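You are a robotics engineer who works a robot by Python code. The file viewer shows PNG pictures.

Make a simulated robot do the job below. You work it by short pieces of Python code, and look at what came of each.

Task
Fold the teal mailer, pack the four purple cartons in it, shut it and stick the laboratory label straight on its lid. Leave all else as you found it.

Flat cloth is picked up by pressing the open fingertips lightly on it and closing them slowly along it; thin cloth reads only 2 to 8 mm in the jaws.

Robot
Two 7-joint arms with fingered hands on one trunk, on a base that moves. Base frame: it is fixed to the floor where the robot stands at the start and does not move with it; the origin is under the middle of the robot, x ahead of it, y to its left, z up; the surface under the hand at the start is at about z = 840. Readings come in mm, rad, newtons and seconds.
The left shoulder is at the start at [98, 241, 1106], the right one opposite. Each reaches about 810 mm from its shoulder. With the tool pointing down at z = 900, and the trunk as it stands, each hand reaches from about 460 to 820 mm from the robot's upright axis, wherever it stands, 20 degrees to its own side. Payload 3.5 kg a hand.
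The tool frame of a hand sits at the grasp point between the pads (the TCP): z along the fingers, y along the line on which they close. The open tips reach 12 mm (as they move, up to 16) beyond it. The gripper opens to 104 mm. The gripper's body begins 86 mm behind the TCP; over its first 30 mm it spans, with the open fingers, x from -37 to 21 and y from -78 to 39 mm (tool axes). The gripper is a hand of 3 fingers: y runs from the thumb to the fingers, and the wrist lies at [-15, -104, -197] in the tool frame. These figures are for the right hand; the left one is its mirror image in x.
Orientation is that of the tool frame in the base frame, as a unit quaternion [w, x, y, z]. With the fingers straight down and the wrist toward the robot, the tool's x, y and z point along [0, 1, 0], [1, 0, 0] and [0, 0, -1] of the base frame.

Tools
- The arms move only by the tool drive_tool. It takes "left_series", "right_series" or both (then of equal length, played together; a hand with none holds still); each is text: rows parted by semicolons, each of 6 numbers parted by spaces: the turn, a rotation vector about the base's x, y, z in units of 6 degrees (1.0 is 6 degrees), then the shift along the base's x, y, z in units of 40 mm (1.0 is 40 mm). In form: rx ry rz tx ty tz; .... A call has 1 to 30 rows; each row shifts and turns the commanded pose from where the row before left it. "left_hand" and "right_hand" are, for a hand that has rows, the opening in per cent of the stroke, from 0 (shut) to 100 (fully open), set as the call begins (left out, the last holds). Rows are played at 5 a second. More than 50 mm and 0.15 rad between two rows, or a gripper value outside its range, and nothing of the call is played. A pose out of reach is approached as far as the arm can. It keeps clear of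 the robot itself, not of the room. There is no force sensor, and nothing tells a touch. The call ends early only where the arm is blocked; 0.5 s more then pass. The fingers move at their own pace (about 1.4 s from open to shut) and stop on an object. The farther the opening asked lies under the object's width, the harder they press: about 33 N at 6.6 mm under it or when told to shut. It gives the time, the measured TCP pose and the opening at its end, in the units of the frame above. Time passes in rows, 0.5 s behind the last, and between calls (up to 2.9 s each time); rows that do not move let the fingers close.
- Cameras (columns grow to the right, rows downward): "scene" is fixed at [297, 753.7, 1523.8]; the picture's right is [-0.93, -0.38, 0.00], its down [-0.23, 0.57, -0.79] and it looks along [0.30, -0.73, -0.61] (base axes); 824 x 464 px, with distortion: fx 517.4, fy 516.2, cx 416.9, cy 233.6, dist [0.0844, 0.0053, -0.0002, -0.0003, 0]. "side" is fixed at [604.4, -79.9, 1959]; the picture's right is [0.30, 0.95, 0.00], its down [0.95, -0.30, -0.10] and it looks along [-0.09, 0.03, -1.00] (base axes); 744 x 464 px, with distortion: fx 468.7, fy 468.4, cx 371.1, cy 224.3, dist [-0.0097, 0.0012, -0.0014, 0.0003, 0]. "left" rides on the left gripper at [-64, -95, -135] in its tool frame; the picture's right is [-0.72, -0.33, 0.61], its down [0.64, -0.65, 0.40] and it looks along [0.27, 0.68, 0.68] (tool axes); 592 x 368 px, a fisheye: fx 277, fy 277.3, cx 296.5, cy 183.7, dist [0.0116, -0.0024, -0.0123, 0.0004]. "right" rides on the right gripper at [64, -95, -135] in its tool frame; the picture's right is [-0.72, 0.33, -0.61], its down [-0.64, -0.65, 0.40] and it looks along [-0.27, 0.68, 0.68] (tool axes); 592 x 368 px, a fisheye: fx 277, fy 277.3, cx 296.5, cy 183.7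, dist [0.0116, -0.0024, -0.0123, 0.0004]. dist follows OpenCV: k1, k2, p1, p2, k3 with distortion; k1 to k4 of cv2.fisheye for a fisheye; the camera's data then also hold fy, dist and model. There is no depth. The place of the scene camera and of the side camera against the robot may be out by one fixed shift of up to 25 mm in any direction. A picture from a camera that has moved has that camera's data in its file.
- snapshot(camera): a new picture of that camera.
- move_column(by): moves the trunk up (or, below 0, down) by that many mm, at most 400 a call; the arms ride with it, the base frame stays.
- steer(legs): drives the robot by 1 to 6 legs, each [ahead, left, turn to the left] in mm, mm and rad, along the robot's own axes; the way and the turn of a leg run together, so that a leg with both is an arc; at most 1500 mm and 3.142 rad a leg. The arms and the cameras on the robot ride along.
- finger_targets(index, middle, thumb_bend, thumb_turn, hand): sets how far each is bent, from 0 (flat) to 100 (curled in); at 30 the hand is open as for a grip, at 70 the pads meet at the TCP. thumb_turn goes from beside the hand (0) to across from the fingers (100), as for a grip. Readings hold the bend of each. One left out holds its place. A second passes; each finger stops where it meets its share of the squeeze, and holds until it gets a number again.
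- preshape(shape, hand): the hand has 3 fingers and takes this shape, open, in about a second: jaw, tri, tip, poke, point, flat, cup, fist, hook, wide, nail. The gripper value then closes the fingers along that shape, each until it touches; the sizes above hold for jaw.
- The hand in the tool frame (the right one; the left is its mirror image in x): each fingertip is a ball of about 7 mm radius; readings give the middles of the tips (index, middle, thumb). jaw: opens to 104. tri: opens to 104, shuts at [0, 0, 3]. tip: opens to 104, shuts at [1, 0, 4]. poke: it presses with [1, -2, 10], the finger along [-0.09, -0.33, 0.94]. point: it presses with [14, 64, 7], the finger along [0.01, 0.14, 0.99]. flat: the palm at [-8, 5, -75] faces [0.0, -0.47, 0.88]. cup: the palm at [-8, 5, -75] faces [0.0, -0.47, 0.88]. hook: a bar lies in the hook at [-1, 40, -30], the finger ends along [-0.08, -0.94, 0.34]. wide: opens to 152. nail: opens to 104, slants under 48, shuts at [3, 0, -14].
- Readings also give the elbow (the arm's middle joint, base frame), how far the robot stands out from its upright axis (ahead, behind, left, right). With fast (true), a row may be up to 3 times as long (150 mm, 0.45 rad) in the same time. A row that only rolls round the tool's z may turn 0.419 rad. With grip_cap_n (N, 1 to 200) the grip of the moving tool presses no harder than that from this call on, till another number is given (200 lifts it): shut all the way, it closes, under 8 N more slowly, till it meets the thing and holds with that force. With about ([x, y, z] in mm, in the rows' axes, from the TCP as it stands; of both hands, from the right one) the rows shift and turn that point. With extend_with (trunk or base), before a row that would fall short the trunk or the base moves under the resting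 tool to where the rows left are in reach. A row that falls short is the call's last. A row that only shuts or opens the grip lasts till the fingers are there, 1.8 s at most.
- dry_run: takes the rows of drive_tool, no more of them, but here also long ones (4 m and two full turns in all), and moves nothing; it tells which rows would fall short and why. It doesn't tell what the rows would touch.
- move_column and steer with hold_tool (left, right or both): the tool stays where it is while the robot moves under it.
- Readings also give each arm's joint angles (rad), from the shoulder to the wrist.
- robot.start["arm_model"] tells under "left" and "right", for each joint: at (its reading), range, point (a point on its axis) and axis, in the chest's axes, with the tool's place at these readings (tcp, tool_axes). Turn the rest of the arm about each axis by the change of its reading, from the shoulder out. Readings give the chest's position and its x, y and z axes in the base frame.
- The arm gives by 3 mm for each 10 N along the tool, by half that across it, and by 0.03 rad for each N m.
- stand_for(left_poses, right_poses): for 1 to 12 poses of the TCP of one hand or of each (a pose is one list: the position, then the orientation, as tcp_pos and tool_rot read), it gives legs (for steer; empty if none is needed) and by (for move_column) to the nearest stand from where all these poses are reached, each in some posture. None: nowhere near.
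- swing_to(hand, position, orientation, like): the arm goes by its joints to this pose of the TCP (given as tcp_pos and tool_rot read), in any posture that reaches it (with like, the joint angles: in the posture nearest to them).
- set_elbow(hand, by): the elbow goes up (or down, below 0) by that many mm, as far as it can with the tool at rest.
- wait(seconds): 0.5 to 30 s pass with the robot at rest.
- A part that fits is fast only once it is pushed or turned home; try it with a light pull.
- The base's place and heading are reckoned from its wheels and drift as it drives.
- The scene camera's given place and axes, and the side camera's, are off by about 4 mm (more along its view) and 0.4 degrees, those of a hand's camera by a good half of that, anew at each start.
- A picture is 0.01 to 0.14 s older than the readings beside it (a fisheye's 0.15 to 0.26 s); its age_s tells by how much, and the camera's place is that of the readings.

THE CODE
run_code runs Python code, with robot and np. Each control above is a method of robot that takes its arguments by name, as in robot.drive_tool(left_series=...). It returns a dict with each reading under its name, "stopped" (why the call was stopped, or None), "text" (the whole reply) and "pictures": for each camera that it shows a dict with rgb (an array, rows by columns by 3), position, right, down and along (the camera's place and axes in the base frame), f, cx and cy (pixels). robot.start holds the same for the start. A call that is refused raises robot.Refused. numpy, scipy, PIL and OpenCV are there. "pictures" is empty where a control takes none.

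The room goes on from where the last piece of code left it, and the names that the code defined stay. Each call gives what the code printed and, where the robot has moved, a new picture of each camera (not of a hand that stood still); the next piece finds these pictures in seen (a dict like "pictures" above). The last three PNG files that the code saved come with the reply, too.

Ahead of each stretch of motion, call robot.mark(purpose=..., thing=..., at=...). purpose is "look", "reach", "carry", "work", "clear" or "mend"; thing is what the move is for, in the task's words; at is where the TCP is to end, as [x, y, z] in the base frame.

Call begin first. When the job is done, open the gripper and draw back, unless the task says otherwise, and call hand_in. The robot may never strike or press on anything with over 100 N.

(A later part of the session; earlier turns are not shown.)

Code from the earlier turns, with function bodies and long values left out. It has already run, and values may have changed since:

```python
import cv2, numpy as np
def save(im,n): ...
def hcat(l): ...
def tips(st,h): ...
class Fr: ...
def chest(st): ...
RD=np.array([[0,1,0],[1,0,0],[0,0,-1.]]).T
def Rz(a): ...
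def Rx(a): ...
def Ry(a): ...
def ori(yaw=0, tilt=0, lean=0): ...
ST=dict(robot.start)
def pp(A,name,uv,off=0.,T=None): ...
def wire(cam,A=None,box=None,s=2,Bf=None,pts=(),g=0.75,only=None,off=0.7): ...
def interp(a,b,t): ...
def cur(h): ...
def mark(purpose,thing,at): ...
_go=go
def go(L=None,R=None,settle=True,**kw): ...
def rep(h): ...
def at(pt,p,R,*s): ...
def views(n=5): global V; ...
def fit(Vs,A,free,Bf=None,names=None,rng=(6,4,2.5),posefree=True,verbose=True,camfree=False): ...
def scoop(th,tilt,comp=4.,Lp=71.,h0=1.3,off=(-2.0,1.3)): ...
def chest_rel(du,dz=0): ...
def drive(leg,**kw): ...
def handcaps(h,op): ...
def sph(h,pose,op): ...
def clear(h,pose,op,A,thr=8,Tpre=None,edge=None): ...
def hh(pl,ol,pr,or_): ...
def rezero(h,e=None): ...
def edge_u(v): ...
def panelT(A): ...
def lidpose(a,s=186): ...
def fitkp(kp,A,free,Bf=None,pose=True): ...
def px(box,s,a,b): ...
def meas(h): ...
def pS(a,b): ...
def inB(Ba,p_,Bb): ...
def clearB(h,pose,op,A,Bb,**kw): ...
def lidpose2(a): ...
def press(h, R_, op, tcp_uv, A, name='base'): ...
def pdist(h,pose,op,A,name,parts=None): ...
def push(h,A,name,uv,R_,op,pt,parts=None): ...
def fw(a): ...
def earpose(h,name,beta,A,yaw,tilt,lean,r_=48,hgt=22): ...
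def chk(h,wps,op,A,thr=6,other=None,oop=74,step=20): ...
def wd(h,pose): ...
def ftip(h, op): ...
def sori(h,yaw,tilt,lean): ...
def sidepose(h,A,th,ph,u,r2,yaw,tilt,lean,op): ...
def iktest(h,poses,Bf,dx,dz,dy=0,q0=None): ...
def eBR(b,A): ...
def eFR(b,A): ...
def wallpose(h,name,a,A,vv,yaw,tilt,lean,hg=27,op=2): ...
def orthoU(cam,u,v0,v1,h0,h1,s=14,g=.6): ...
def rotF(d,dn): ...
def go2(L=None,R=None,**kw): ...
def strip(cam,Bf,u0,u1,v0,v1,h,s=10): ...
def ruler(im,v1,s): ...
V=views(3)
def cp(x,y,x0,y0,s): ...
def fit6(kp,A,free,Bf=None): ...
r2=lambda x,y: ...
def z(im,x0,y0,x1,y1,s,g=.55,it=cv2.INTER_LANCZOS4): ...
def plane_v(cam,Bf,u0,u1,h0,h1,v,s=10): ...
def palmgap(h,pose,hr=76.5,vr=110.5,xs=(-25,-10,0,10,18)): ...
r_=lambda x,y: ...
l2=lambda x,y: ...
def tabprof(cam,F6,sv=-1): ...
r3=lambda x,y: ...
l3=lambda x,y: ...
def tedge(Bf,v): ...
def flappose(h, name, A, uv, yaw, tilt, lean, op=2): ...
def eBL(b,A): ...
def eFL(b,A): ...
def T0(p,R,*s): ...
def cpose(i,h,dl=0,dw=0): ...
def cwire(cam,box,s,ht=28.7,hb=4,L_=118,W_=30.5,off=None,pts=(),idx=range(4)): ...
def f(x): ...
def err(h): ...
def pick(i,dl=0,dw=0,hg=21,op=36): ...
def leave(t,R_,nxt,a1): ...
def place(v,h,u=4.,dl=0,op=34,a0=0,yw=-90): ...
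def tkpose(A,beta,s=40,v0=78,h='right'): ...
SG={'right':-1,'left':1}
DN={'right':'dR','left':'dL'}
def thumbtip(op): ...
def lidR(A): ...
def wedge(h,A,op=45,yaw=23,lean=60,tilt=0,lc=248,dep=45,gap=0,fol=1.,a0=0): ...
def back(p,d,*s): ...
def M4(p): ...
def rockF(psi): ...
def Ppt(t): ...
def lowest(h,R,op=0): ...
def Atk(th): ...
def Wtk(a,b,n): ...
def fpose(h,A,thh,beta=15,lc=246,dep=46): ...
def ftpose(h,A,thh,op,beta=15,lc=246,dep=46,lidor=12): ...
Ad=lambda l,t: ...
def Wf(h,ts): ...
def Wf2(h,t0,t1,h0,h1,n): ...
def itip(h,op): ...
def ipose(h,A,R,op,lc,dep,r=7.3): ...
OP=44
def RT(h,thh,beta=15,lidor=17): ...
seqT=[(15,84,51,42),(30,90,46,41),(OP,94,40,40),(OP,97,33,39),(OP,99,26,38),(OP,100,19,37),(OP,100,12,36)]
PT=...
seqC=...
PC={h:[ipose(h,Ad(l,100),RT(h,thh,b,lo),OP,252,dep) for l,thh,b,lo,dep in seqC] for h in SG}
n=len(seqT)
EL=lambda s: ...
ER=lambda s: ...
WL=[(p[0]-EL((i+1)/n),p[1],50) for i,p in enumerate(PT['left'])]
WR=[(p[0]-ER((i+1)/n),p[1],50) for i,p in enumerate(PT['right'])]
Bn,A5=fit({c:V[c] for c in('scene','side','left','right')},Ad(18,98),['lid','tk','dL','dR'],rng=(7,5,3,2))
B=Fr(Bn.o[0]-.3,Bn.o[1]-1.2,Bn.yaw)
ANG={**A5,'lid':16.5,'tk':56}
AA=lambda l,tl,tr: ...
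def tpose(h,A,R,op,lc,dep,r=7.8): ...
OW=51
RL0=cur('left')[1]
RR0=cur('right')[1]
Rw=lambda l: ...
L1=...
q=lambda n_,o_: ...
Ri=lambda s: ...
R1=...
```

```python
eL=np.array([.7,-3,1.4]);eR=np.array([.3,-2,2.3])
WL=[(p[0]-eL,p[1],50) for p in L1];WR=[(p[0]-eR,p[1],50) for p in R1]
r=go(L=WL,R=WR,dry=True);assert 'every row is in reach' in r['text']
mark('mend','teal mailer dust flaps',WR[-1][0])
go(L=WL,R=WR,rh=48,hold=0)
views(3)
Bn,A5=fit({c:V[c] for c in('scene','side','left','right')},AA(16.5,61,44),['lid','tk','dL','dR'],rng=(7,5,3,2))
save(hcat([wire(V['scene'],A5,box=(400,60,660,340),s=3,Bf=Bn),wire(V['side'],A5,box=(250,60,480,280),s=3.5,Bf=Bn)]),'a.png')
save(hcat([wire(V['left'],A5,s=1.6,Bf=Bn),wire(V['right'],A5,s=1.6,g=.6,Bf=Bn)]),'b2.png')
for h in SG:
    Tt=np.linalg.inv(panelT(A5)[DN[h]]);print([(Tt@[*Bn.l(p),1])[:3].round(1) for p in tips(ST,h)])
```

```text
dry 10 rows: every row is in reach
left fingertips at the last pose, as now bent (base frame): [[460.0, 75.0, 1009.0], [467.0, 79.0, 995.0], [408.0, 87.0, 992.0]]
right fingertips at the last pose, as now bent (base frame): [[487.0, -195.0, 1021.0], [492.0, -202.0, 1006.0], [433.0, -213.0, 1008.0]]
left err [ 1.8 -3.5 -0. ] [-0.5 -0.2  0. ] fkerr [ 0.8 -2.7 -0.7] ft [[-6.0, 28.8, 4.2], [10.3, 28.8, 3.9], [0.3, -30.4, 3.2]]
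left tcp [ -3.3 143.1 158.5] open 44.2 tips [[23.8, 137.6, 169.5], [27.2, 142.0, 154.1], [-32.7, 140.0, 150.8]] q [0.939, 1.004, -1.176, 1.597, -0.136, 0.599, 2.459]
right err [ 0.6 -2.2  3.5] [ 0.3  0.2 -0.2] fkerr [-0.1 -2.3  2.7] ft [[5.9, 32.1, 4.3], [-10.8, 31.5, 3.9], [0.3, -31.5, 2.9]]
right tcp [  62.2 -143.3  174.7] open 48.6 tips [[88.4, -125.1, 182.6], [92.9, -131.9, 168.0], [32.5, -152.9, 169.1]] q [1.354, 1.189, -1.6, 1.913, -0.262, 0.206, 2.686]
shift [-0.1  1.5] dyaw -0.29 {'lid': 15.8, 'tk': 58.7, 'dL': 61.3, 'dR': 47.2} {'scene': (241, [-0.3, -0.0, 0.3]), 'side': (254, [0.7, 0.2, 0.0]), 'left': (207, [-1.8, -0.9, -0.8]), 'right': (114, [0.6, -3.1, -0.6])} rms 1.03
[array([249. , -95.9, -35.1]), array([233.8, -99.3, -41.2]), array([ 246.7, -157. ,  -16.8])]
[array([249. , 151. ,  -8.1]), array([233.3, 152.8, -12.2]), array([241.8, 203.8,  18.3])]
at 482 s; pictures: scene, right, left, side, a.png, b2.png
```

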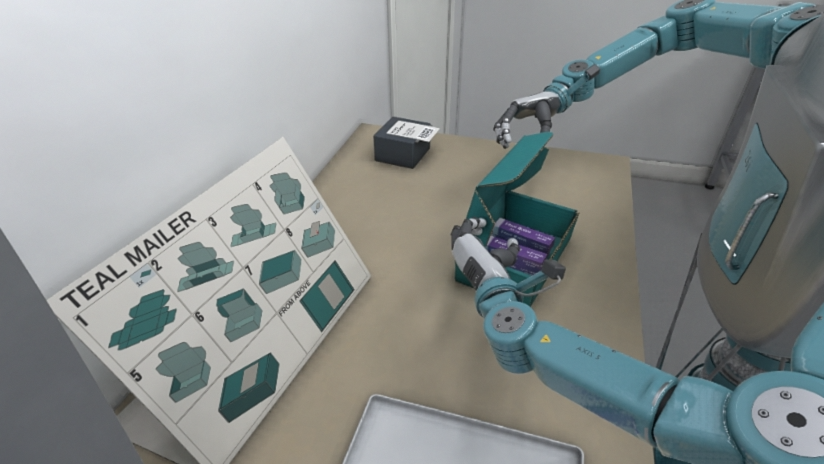

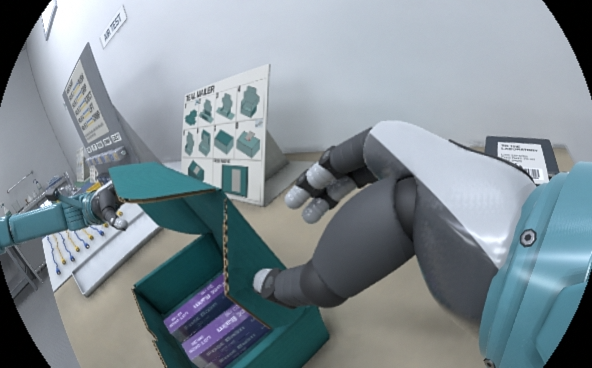

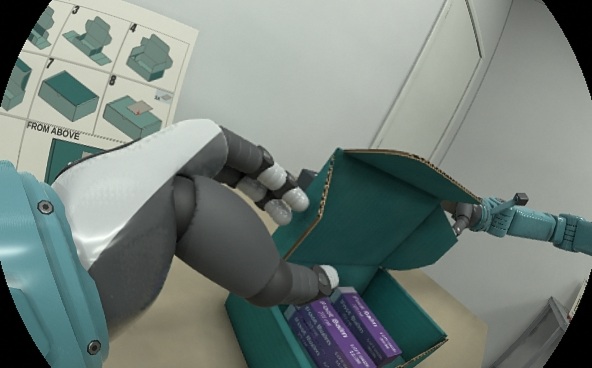

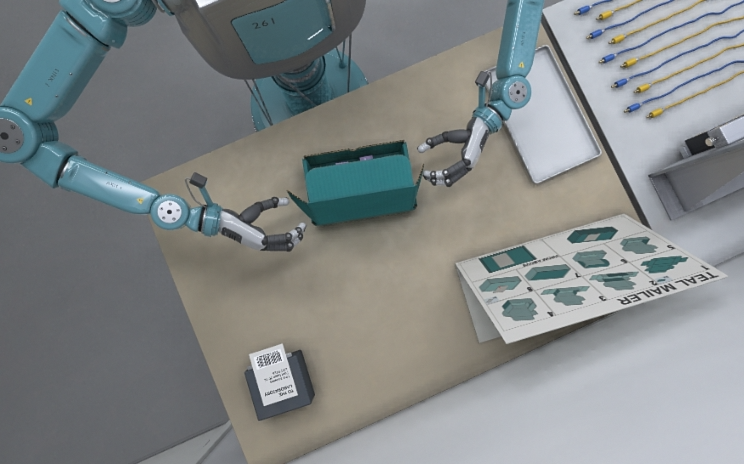

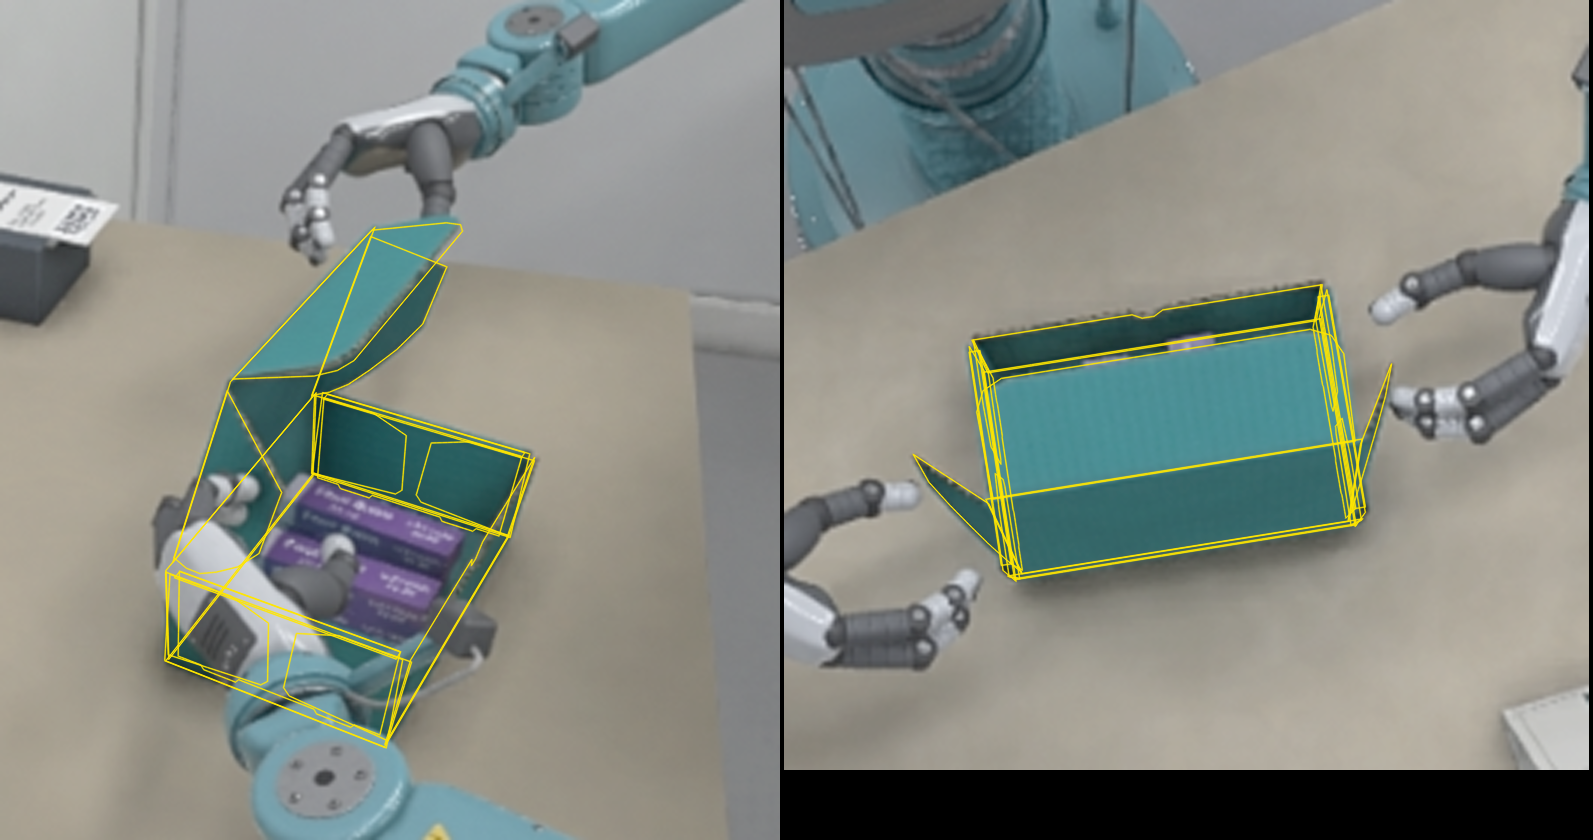

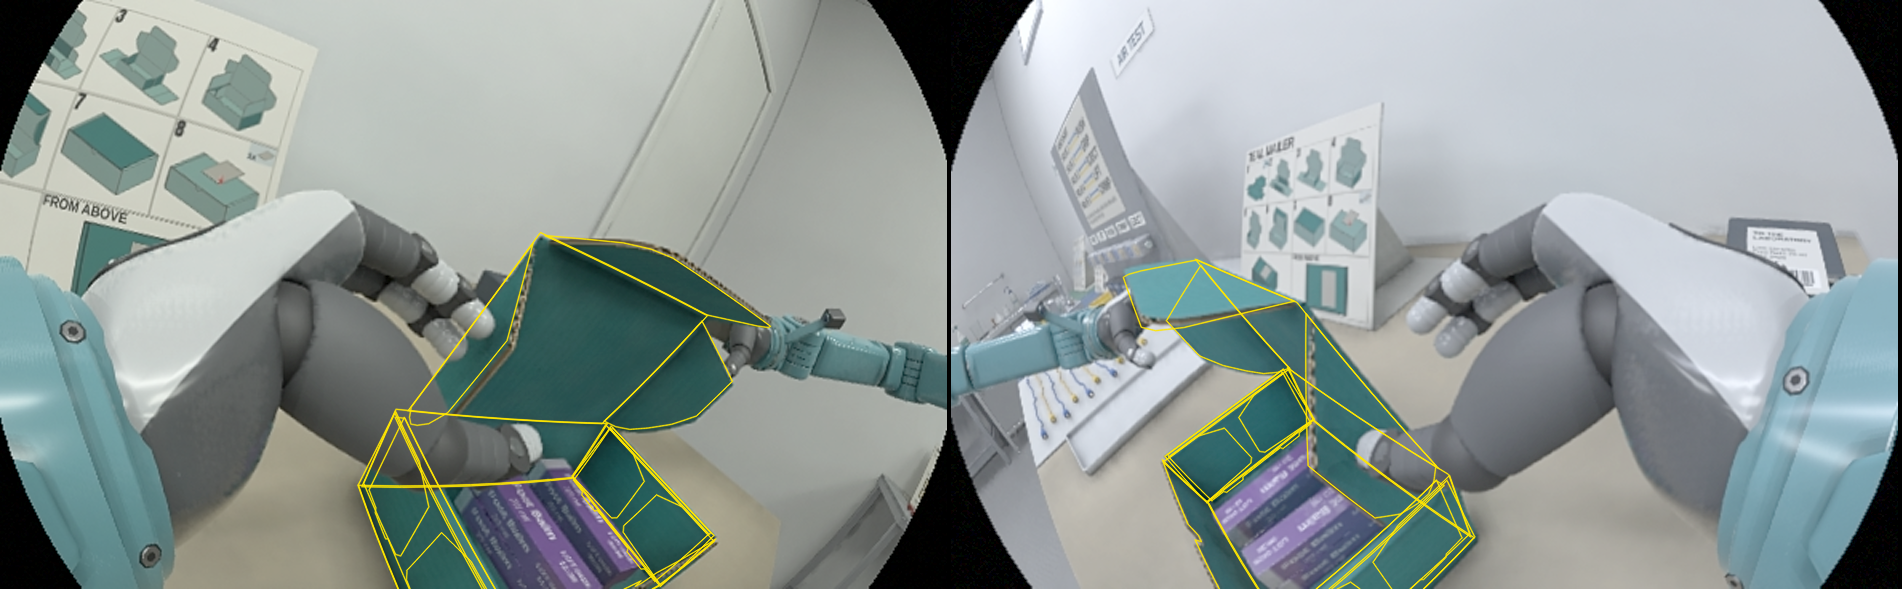

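```python
B=Fr(Bn.o[0]-.3,Bn.o[1]-1.2,Bn.yaw);ANG={**A5,'lid':16,'tk':57}
RL1=cur('left')[1]
ss=[0,.18,.38,.58,.76,.9,1]
eL=lambda s:np.array([1.2,-3+1.5*s,.8]);eR=lambda s:np.array([.5,-2.5-1.5*s,3.])
PL_=[ipose('left',AA(16,61+39*s,0),RL1,44,250,44-4.5*s) for s in ss]
PR_=[tpose('right',AA(16,0,47+52*s),Rw(16.5),50,247,53-7*s) for s in ss]
WL=[(p[0]-eL(s),p[1],50) for p,s in zip(PL_,ss)];WR=[(p[0]-eR(s),p[1],50) for p,s in zip(PR_,ss)]
mark('work','teal mailer dust flaps',WR[-1][0])
go(L=WL,R=WR,hold=0)
views(3)
Bn,A5=fit({c:V[c] for c in('scene','side','left','right')},AA(16,99,98),['lid','tk','dL','dR'],rng=(7,5,3,2))
save(hcat([wire(V['scene'],A5,box=(400,60,660,340),s=3,Bf=Bn),wire(V['side'],A5,box=(250,60,480,280),s=3.5,Bf=Bn)]),'a.png')
save(hcat([wire(V['left'],A5,s=1.6,Bf=Bn),wire(V['right'],A5,s=1.6,g=.6,Bf=Bn)]),'b2.png')
for h in SG:
    Tt=np.linalg.inv(panelT(A5)[DN[h]]);print([(Tt@[*Bn.l(p),1])[:3].round(1) for p in tips(ST,h)])
```

```text
left err [ 0.8 -2.9  0.2] [-0.4 -0.2 -0.3] fkerr [-0.8 -1.2 -1.1] ft [[-6.0, 28.8, 4.2], [10.3, 28.8, 3.9], [0.3, -30.4, 3.2]]
left tcp [-10.3 109.6 157.5] open 43.5 tips [[16.8, 104.0, 168.5], [20.2, 108.4, 153.2], [-39.7, 106.6, 149.7]] q [0.92, 0.991, -1.187, 1.693, -0.141, 0.496, 2.443]
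right err [ 0.2 -3.9  1.1] [ 0.2  0.2 -0.3] fkerr [-0.7 -3.1  0.4] ft [[5.9, 32.1, 4.3], [-10.8, 31.5, 3.9], [0.7, -33.9, 3.6]]
right tcp [ 42.  -95.8 168.9] open 49.8 tips [[68.3, -77.6, 176.7], [72.8, -84.4, 162.1], [9.9, -105.6, 163.1]] q [1.398, 1.087, -1.682, 1.991, -0.257, 0.016, 2.691]
shift [-0.4  0.7] dyaw -0.35 {'lid': 17.7, 'tk': 58.0, 'dL': 87.5, 'dR': 97.4} {'scene': (241, [-0.3, -0.0, 0.1]), 'side': (190, [0.4, 0.1, 0.1]), 'left': (177, [-4.2, -0.7, -0.2]), 'right': (104, [0.8, -0.2, -0.2])} rms 1.05
[array([246.7, -94. ,  31.3]), array([231.4, -92.1,  24.7]), array([ 246.8, -149.7,   -4.5])]
[array([250.7, 143.3,   5.8]), array([235. , 143.7,   1.3]), array([245.4, 202.7,   6.2])]
at 484 s; pictures: scene, right, left, side, a.png, b2.png
```

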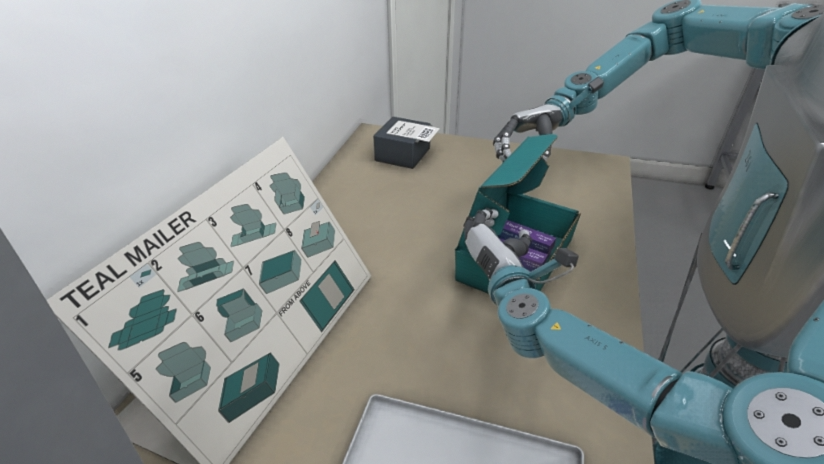

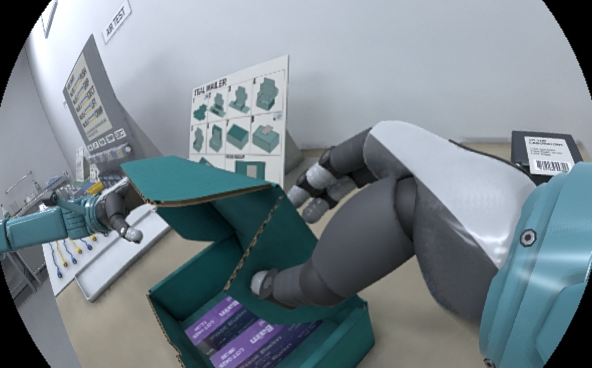

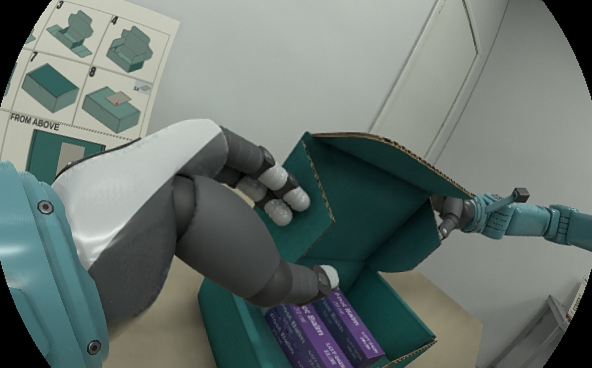

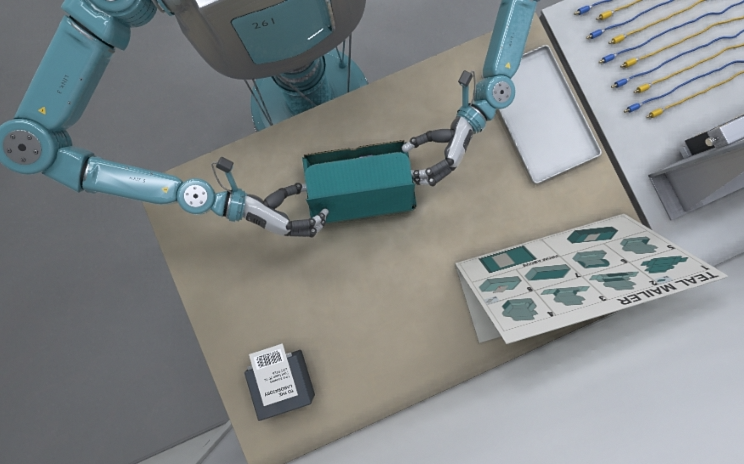

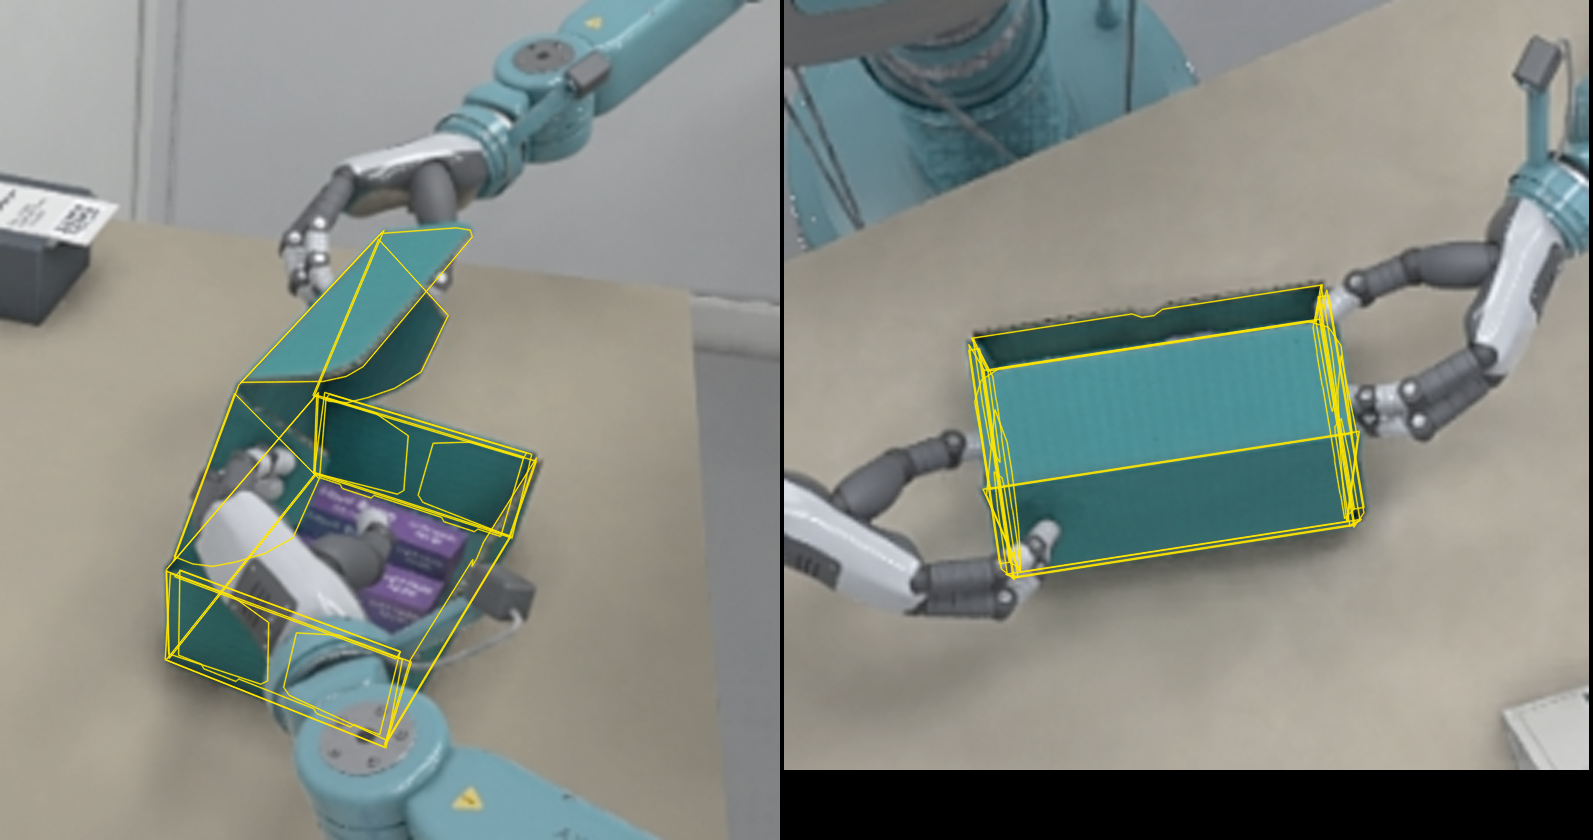

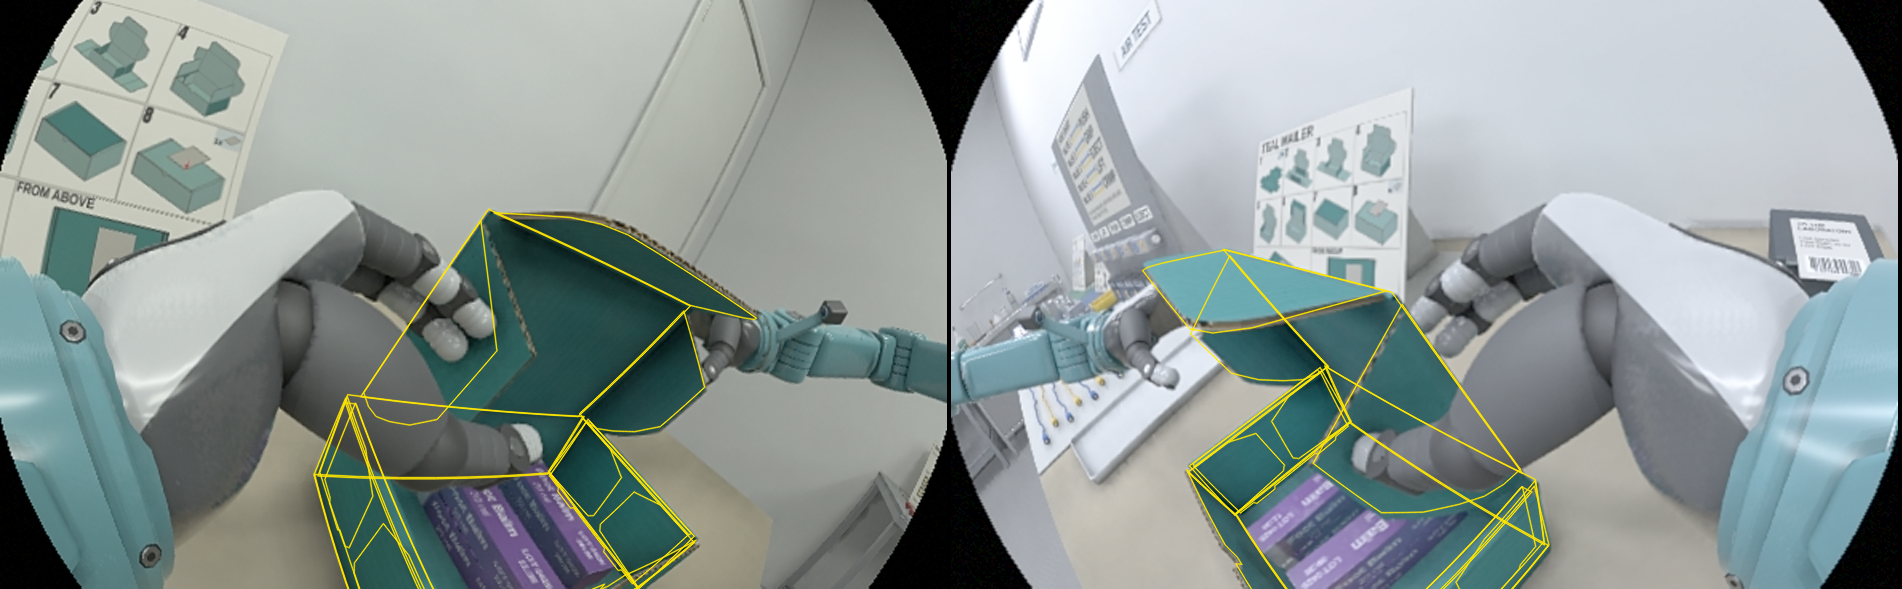

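```python
B=Fr(Bn.o[0]-.3,Bn.o[1]-1.0,Bn.yaw);ANG={**A5,'lid':17.5,'tk':57,'dL':102,'dR':97}
ls=[21,27,33,39,45,51,56];OW=46
PL_=[ipose('left',AA(l,100,0),RT('left',-12*s,15+15*s,17-10*s),44,250.5,38-1.5*s) for l,s in zip(ls,np.linspace(0,1,8)[1:])]
PR_=[tpose('right',AA(l,0,98),Rw(l),OW,247,44.5) for l in ls]
for l,a,b in zip(ls,PL_,PR_): print(l,clear('left',a,44,AA(l,100,98),8),clear('right',b,OW,AA(l,100,98),8))
WL=[(p[0]-[.8,-2.5,1.2],p[1],50) for p in PL_];WR=[(p[0]-[.5,-3.5,2.2],p[1],50) for p in PR_]
print(WL[0][0]-cur('left')[0],WR[0][0]-cur('right')[0])
r=go(L=WL,R=WR,dry=True);assert 'every row is in reach' in r['text']
mark('work','teal mailer lid',WR[-1][0])
go(L=WL,R=WR,rh=44,hold=0)
views(3)
Bn,A5=fit({c:V[c] for c in('scene','side','left','right')},AA(55,100,98),['lid','tk'],rng=(7,5,3,2))
save(hcat([wire(V['scene'],A5,box=(400,60,660,340),s=3,Bf=Bn),wire(V['side'],A5,box=(250,60,480,280),s=3.5,Bf=Bn)]),'a.png')
save(hcat([wire(V['left'],A5,s=1.6,Bf=Bn),wire(V['right'],A5,s=1.6,g=.6,Bf=Bn)]),'b2.png')
```

```text
21 {'dL': ('i', -1.1, 'out')} {'lid': ('i', 1.4, 'out'), 'dR': ('t', -1.8, 'out')}
27 {'dL': ('i', -1.1, 'out')} {'lid': ('i', 1.4, 'out'), 'dR': ('t', -1.8, 'out')}
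33 {'dL': ('i', -1.1, 'out')} {'lid': ('i', 1.4, 'out'), 'dR': ('t', -1.8, 'out')}
39 {'dL': ('i', -1.1, 'out')} {'lid': ('i', 1.3, 'out'), 'dR': ('t', -1.8, 'out')}
45 {'dL': ('i', -1.1, 'out')} {'lid': ('m', 1.0, 'out'), 'dR': ('t', -1.8, 'out')}
51 {'dL': ('i', -1.1, 'out')} {'lid': ('m', 0.4, 'out'), 'dR': ('t', -1.8, 'out')}
56 {'dL': ('i', -1.1, 'out')} {'lid': ('m', -0.0, 'out'), 'dR': ('t', -1.8, 'out')}
[-6.27946119  2.25346246 -4.1898976 ] [-9.6501221  -2.86094066 -3.50888251]
dry 7 rows: every row is in reach
left fingertips at the last pose, as now bent (base frame): [[408.0, 52.0, 949.0], [411.0, 59.0, 935.0], [354.0, 76.0, 942.0]]
right fingertips at the last pose, as now bent (base frame): [[418.0, -137.0, 981.0], [429.0, -145.0, 971.0], [371.0, -157.0, 940.0]]
left err [-0.7 -2.3  0.9] [-0.5  0.1 -0.2] fkerr [-0.2 -1.3 -0.3] ft [[-6.6, 28.1, 3.7], [10.3, 28.8, 3.9], [0.3, -30.4, 3.2]]
left tcp [-57.3 118.9 105.4] open 43.1 tips [[-31.4, 106.6, 110.5], [-28.3, 114.5, 95.8], [-87.4, 122.7, 102.2]] q [1.215, 1.061, -1.538, 1.716, -0.476, 0.574, 2.721]
right err [ 0.8 -3.6  3.2] [ 0.5 -0.2 -0.4] fkerr [ 0.  -2.5  2.8] ft [[5.4, 31.0, 3.3], [-10.8, 31.0, 4.7], [-0.5, -32.2, 2.3]]
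right tcp [ -8.5 -97.8 122. ] open 47.3 tips [[10.0, -81.2, 141.6], [21.2, -86.0, 130.9], [-31.3, -108.3, 101.8]] q [0.442, 1.002, -0.88, 2.126, -0.873, -0.056, 2.395]
shift [-3.7  2.6] dyaw -1.33 {'lid': 50.3, 'tk': 53.5} {'scene': (232, [-0.1, -0.0, -0.0]), 'side': (221, [1.2, 0.3, 0.1]), 'left': (239, [-2.4, -0.6, 0.1]), 'right': (151, [-0.1, -6.2, -4.8])} rms 1.01
at 486 s; pictures: scene, right, left, side, a.png, b2.png
```

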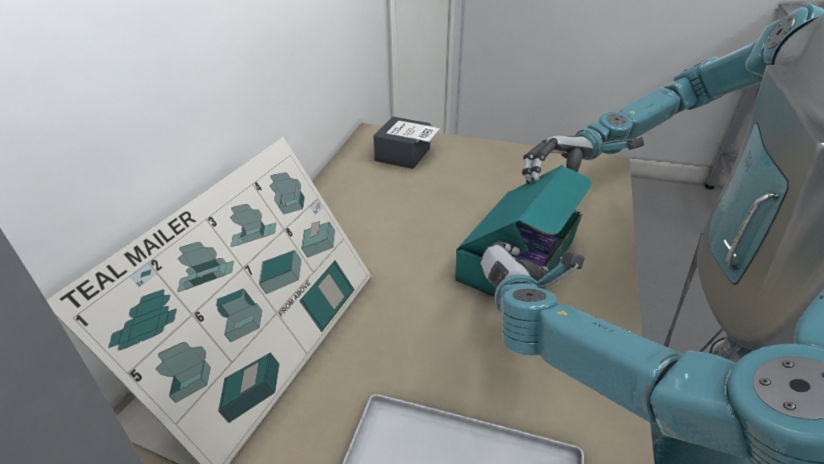

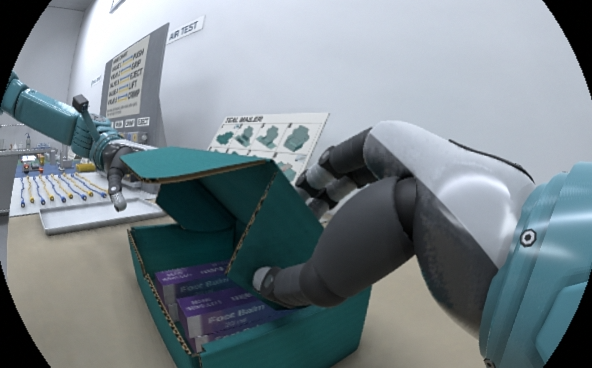

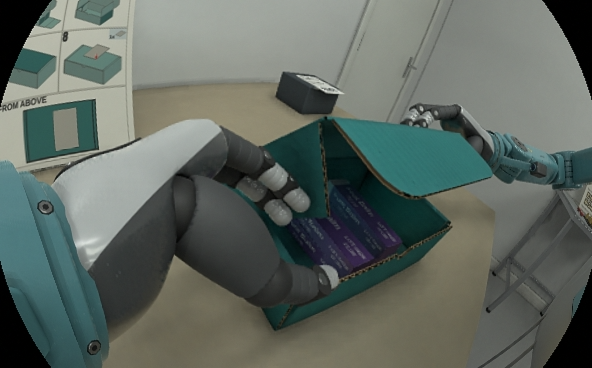

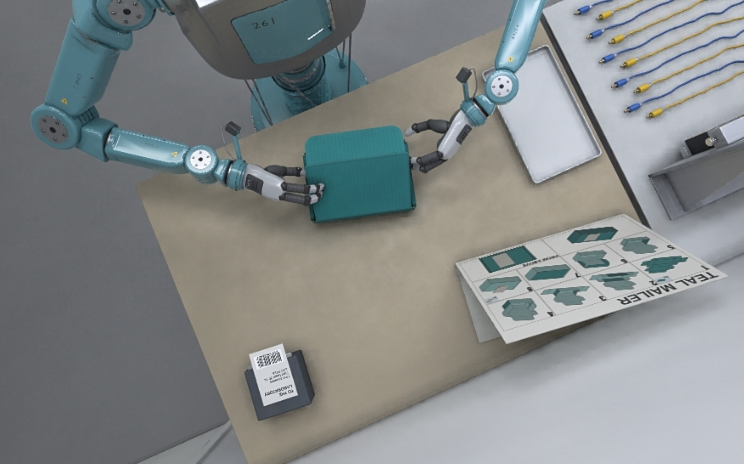

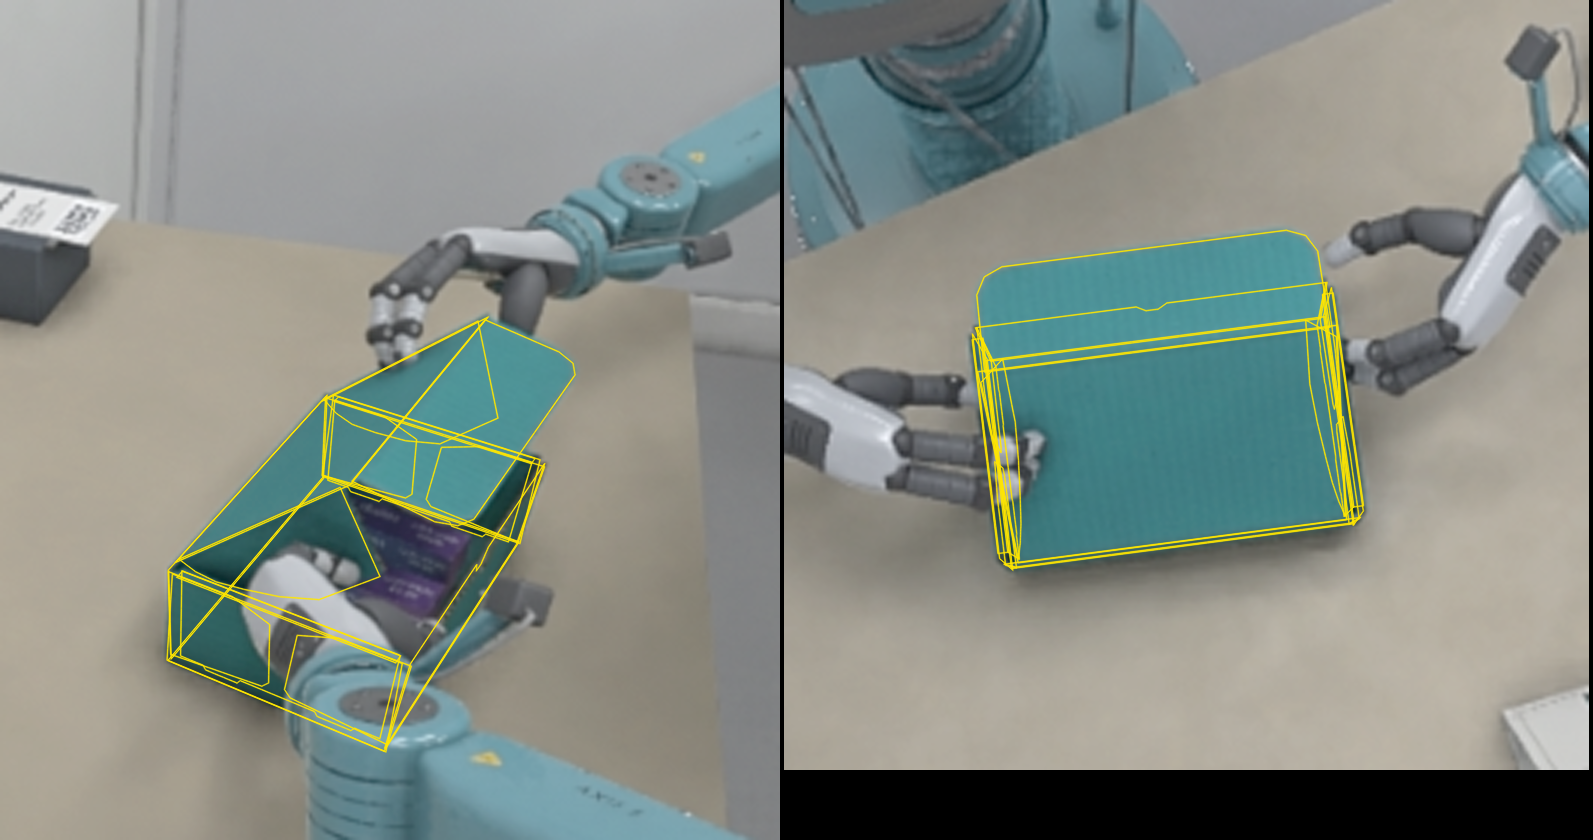

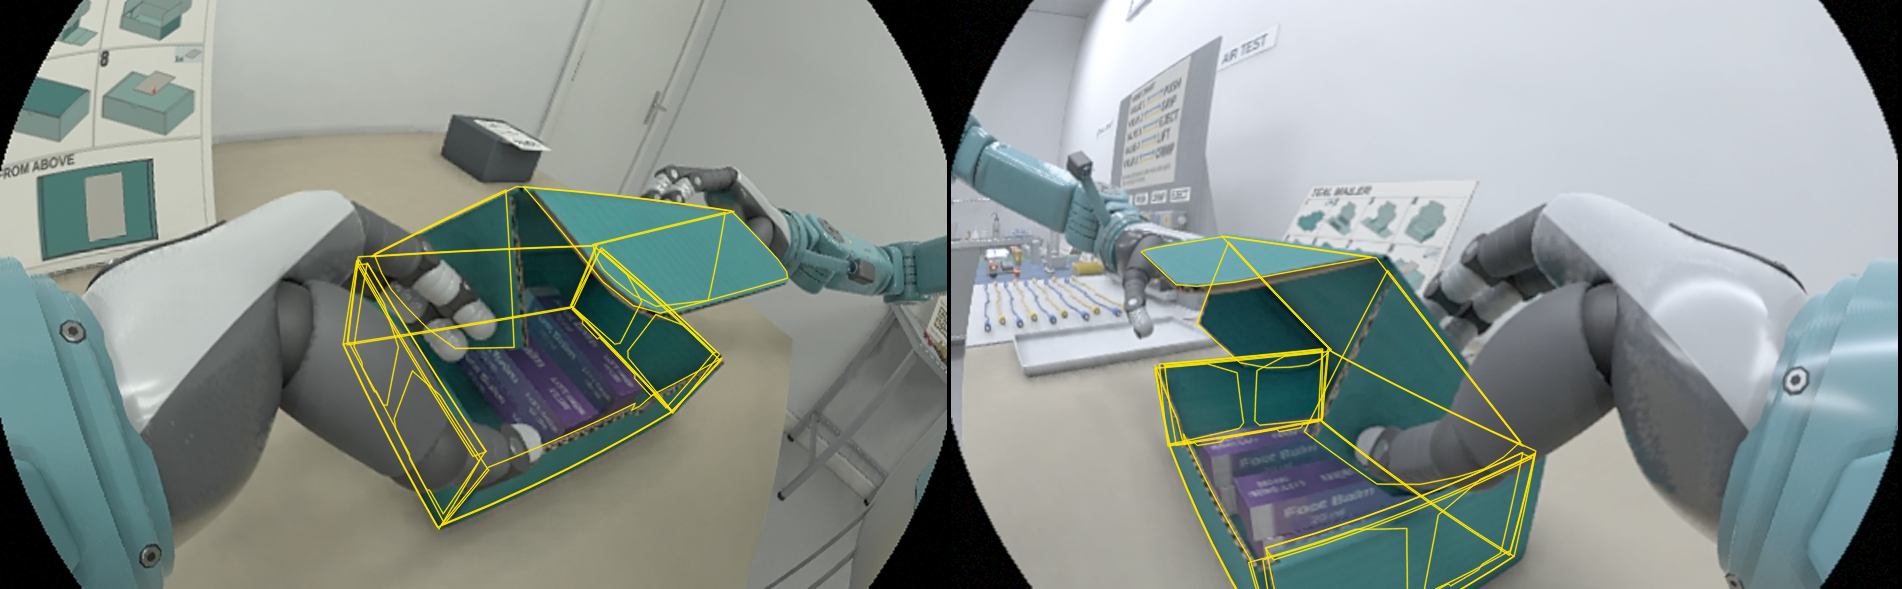

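```python
B=Fr(Bn.o[0]-.3,Bn.o[1]-1.2,Bn.yaw);ANG={**A5,'lid':50.5,'tk':55,'dL':88,'dR':88}
c,Rc=chest(ST)
for h,s in(('left',240.5),('right',-240.5)): print(h,B.l(c+Rc@[20,s,0]).round(),meas(h)[0].round())
AK=lambda l,t:{**ANG,'lid':l,'tk':t}
OK_=60
def twedge(A,s,v=0,lean=-22,gap=0,op=OK_,pitch=None,rt=8.):
    th=pp(A,'tk',(286+s,v),-.7-rt-gap);best=None
    for pt in np.arange(-30,60,.25):
        R=Ry(-pt)@Rx(lean)@RD;p=at(thumbtip(op),th,R);nd=pdist('left',p,op,A,'lid',['i','m'])[0]
        if nd<=-gap+.3: return p,pt
for l,t,s in((50.5,55,44),(54,70,43),(58,85,41.5),(62,98,40),(66,105,39),(72,105,39)):
    p,pt=twedge(AK(l,t),s);print(l,t,p[0].round(),pt,clear('left',p,OK_,AK(l,t),10),wd('left',p),pp(AK(l,t),'tk',(351,0),-.7).round(1),pdist('left',p,OK_,AK(l,t),'lid',['i','m'])[1:])
OS=72;Rs=ori(87.5,12,0)
ps=(np.array([92,-5,58.]),Rs);nd=[pdist('right',ps,OS,AK(60,90),'Bk',pa) for pa in(['i','m'],['t'])];print(nd,wd('right',ps),clear('right',ps,OS,AK(50,55),12))
```

```text
left [-453.  109.  366.] [-56. 116. 105.]
right [-315. -352.  366.] [ -2. -99. 122.]
50.5 55 [-31.   1. 169.] -8.25 {'lid': ('m', -0.1, 'out'), 'tk': ('t', -1.6, 'out')} 344 [-88.4   0.  160.1] ('m', array([254.14074468,   9.71203383]))
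54 70 [-34.   1. 155.] 1.0 {'lid': ('m', -0.2, 'out'), 'tk': ('t', -1.6, 'out')} 314 [-87.2   0.  133.9] ('m', array([248.95670417,   9.71203383]))
58 85 [-33.   1. 140.] 8.25 {'lid': ('m', -0.1, 'out'), 'tk': ('t', -1.6, 'out')} 299 [-80.1   0.  109.3] ('m', array([241.05730787,   9.71203383]))
62 98 [-30.   1. 127.] 12.25 {'lid': ('m', -0.3, 'out'), 'tk': ('t', -1.6, 'out')} 297 [-69.7   0.   90.5] ('m', array([231.82185883,   9.71203383]))
66 105 [-29.   1. 117.] 15.5 {'lid': ('m', -0.1, 'out'), 'tk': ('t', -1.6, 'out')} 297 [-63.    0.   77.7] ('m', array([226.44356647,   9.71203383]))
72 105 [-33.   1. 106.] 21.5 {'lid': ('m', -0.1, 'out'), 'tk': ('t', -1.6, 'out')} 291 [-62.8   0.   63. ] ('m', array([226.44356647,   9.71203383]))
[(np.float64(-0.5654085440799754), 'i', array([143.45548203,  36.45906322])), (np.float64(-0.3642904330146628), 't', array([142.50261491, -50.36223342]))] 483 {'Bk': ('t', 0.4, 'out'), 'lid': ('t', 0.7, 'out')}
at 486 s; pictures: none, as the robot has not moved
```

```python
pw,_=twedge(AK(52,56),44);c=cur('left')
WL=[(c[0]+[0,22,3],c[1],12),(c[0]+[4,40,50],interp(c,pw,.2)[1],32),(np.array([-42,105,205.]),interp(c,pw,.55)[1],40),(pw[0]+[-2,25,34],interp(c,pw,.92)[1],36),(pw[0]-[1,-2.5,1],pw[1],13)]
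chk('left',WL,lambda t:min(60,44+60*t),ANG,thr=8,other=cur('right'),oop=46)
cR=cur('right');WR=[(cR[0]+[0,-6.5,0],cR[1],4)]
r=go(L=WL,R=WR,dry=True);assert 'every row is in reach' in r['text']
mark('reach','teal mailer tuck flap',pw[0])
go(L=WL,R=WR,lh=58,hold=1,pad='hold')
views(3)
Bn,A5=fit({c:V[c] for c in('scene','side','left','right')},AK(51,55),['lid','tk'],rng=(7,5,3,2))
save(hcat([wire(V['scene'],A5,box=(400,60,660,340),s=3,Bf=Bn),wire(V['side'],A5,box=(250,60,480,280),s=3.5,Bf=Bn)]),'a.png')
save(hcat([wire(V['left'],A5,s=1.6,Bf=Bn),wire(V['right'],A5,s=1.6,g=.6,Bf=Bn)]),'b2.png')
```

```text
chk 13 {'dL': (('i', 2.4, 'out'), [-55.0, 130.0, 106.0]), 'lid': (('m', -4.4, 'out'), [-35.0, 3.0, 164.0]), 'tk': (('t', -6.5, 'out'), [-35.0, 3.0, 164.0])}
dry 13 rows: left hand would fall short: row 6, 7, 8, 9, 13 (row 6: joint 3, 7 at its end (1 is at the shoulder); short by 5.0 mm and 0.017 rad; another posture of the arm reaches the last pose; with extend_with the robot looks for a place from which the rows are in reach)
left fingertips at the last pose, as now bent (base frame): [[409.0, -61.0, 1000.0], [412.0, -47.0, 994.0], [353.0, -45.0, 1005.0]]
right fingertips at the last pose, as now bent (base frame): [[416.0, -144.0, 981.0], [427.0, -152.0, 970.0], [371.0, -164.0, 941.0]]
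Traceback (most recent call last):
  File "code242", line 5, in <module>
    r=go(L=WL,R=WR,dry=True);assert 'every row is in reach' in r['text']
                                    ^^^^^^^^^^^^^^^^^^^^^^^^^^^^^^^^^^^^
AssertionError
at 486 s; pictures: scene, side
```

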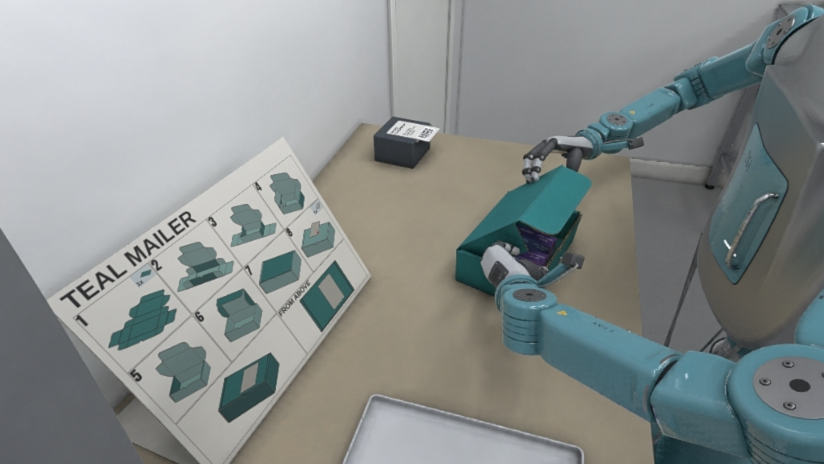

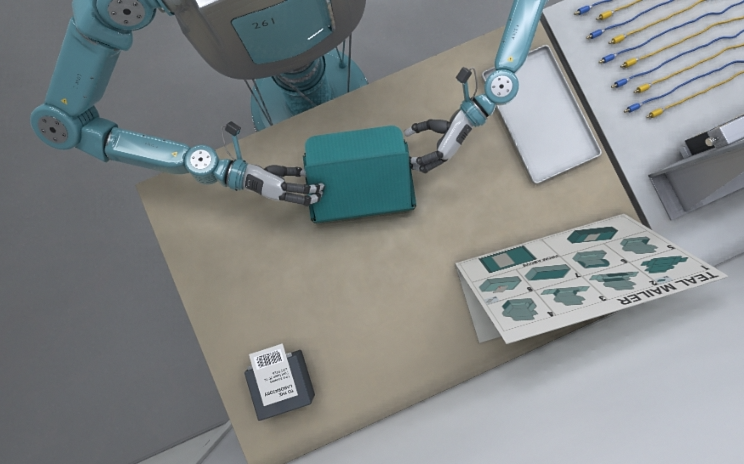

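```python
def twedge(A,s,v=0,lean=-22,yaw=0,gap=0,op=OK_,rt=8.):
    th=pp(A,'tk',(286+s,v),-.7-rt-gap)
    for pt in np.arange(-30,60,.25):
        R=Ry(-pt)@Rz(yaw)@Rx(lean)@RD;p=at(thumbtip(op),th,R);nd=pdist('left',p,op,A,'lid',['i','m'])[0]
        if nd<=-gap+.3: return p,pt
seqK=((51,55,44),(54,70,43),(58,85,41.5),(62,97,40),(66,103,39),(72,103,39))
c=cur('left')
def pathL(lean,yaw,v,op):
    K=[twedge(AK(l,t),s,v,lean,yaw,op=op)[0] for l,t,s in seqK];pw=K[0]
    WL=[(c[0]+[0,22,3],c[1],12),(c[0]+[4,40,50],interp(c,pw,.2)[1],32),(np.array([-42,110,205.]),interp(c,pw,.55)[1],40),(pw[0]+[-2,25,32],interp(c,pw,.92)[1],36),(*pw,13)]
    return WL,K
for lean,yaw,v,op in((-50,0,20,60),(-45,-15,25,63),(-35,-25,25,68),(-55,-15,25,63),(-25,-35,30,76)):
    WL,K=pathL(lean,yaw,v,op);print(lean,yaw,[wd('left',p) for p in K],clear('left',K[-1],op,AK(72,103),10),pdist('left',K[-1],op,AK(72,103),'lid',['i','m'])[1:])
    r=_go(L=WL+[(*p,50) for p in K[1:]],dry=True)
```

```text
-50 0 [343, 332, 332, 337, 342, 347] {'lid': ('m', -0.2, 'out'), 'tk': ('t', -1.6, 'out')} ('m', array([227.36339521,  26.07480593]))
dry 18 rows: every row is in reach
left fingertips at the last pose, as now bent (base frame): [[410.0, -42.0, 961.0], [418.0, -33.0, 951.0], [360.0, -28.0, 934.0]]
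-45 -15 [388, 372, 365, 365, 366, 362] {'lid': ('m', -0.1, 'out'), 'tk': ('t', -1.6, 'out')} ('m', array([224.81876152,  11.35969198]))
dry 18 rows: every row is in reach
left fingertips at the last pose, as now bent (base frame): [[407.0, -54.0, 958.0], [417.0, -45.0, 949.0], [362.0, -26.0, 934.0]]
-35 -25 [408, 386, 374, 370, 367, 357] {'lid': ('m', -0.2, 'out'), 'tk': ('t', -1.6, 'out')} ('m', array([222.90625969,  -2.71344639]))
dry 19 rows: every row is in reach
left fingertips at the last pose, as now bent (base frame): [[403.0, -66.0, 954.0], [414.0, -56.0, 948.0], [363.0, -28.0, 934.0]]
-55 -15 [398, 388, 386, 389, 391, 390] {'lid': ('m', -0.1, 'out'), 'tk': ('t', -1.6, 'out')} ('m', array([225.20451866,   9.80021184]))
dry 18 rows: every row is in reach
left fingertips at the last pose, as now bent (base frame): [[406.0, -53.0, 960.0], [416.0, -46.0, 949.0], [362.0, -26.0, 934.0]]
-25 -35 [423, 397, 380, 374, 368, 354] {'lid': ('i', -0.1, 'out'), 'tk': ('t', -1.6, 'out')} ('i', array([233.28782486, -27.16814051]))
dry 19 rows: every row is in reach
left fingertips at the last pose, as now bent (base frame): [[399.0, -73.0, 950.0], [412.0, -64.0, 947.0], [366.0, -28.0, 935.0]]
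at 486 s; pictures: scene, side
```

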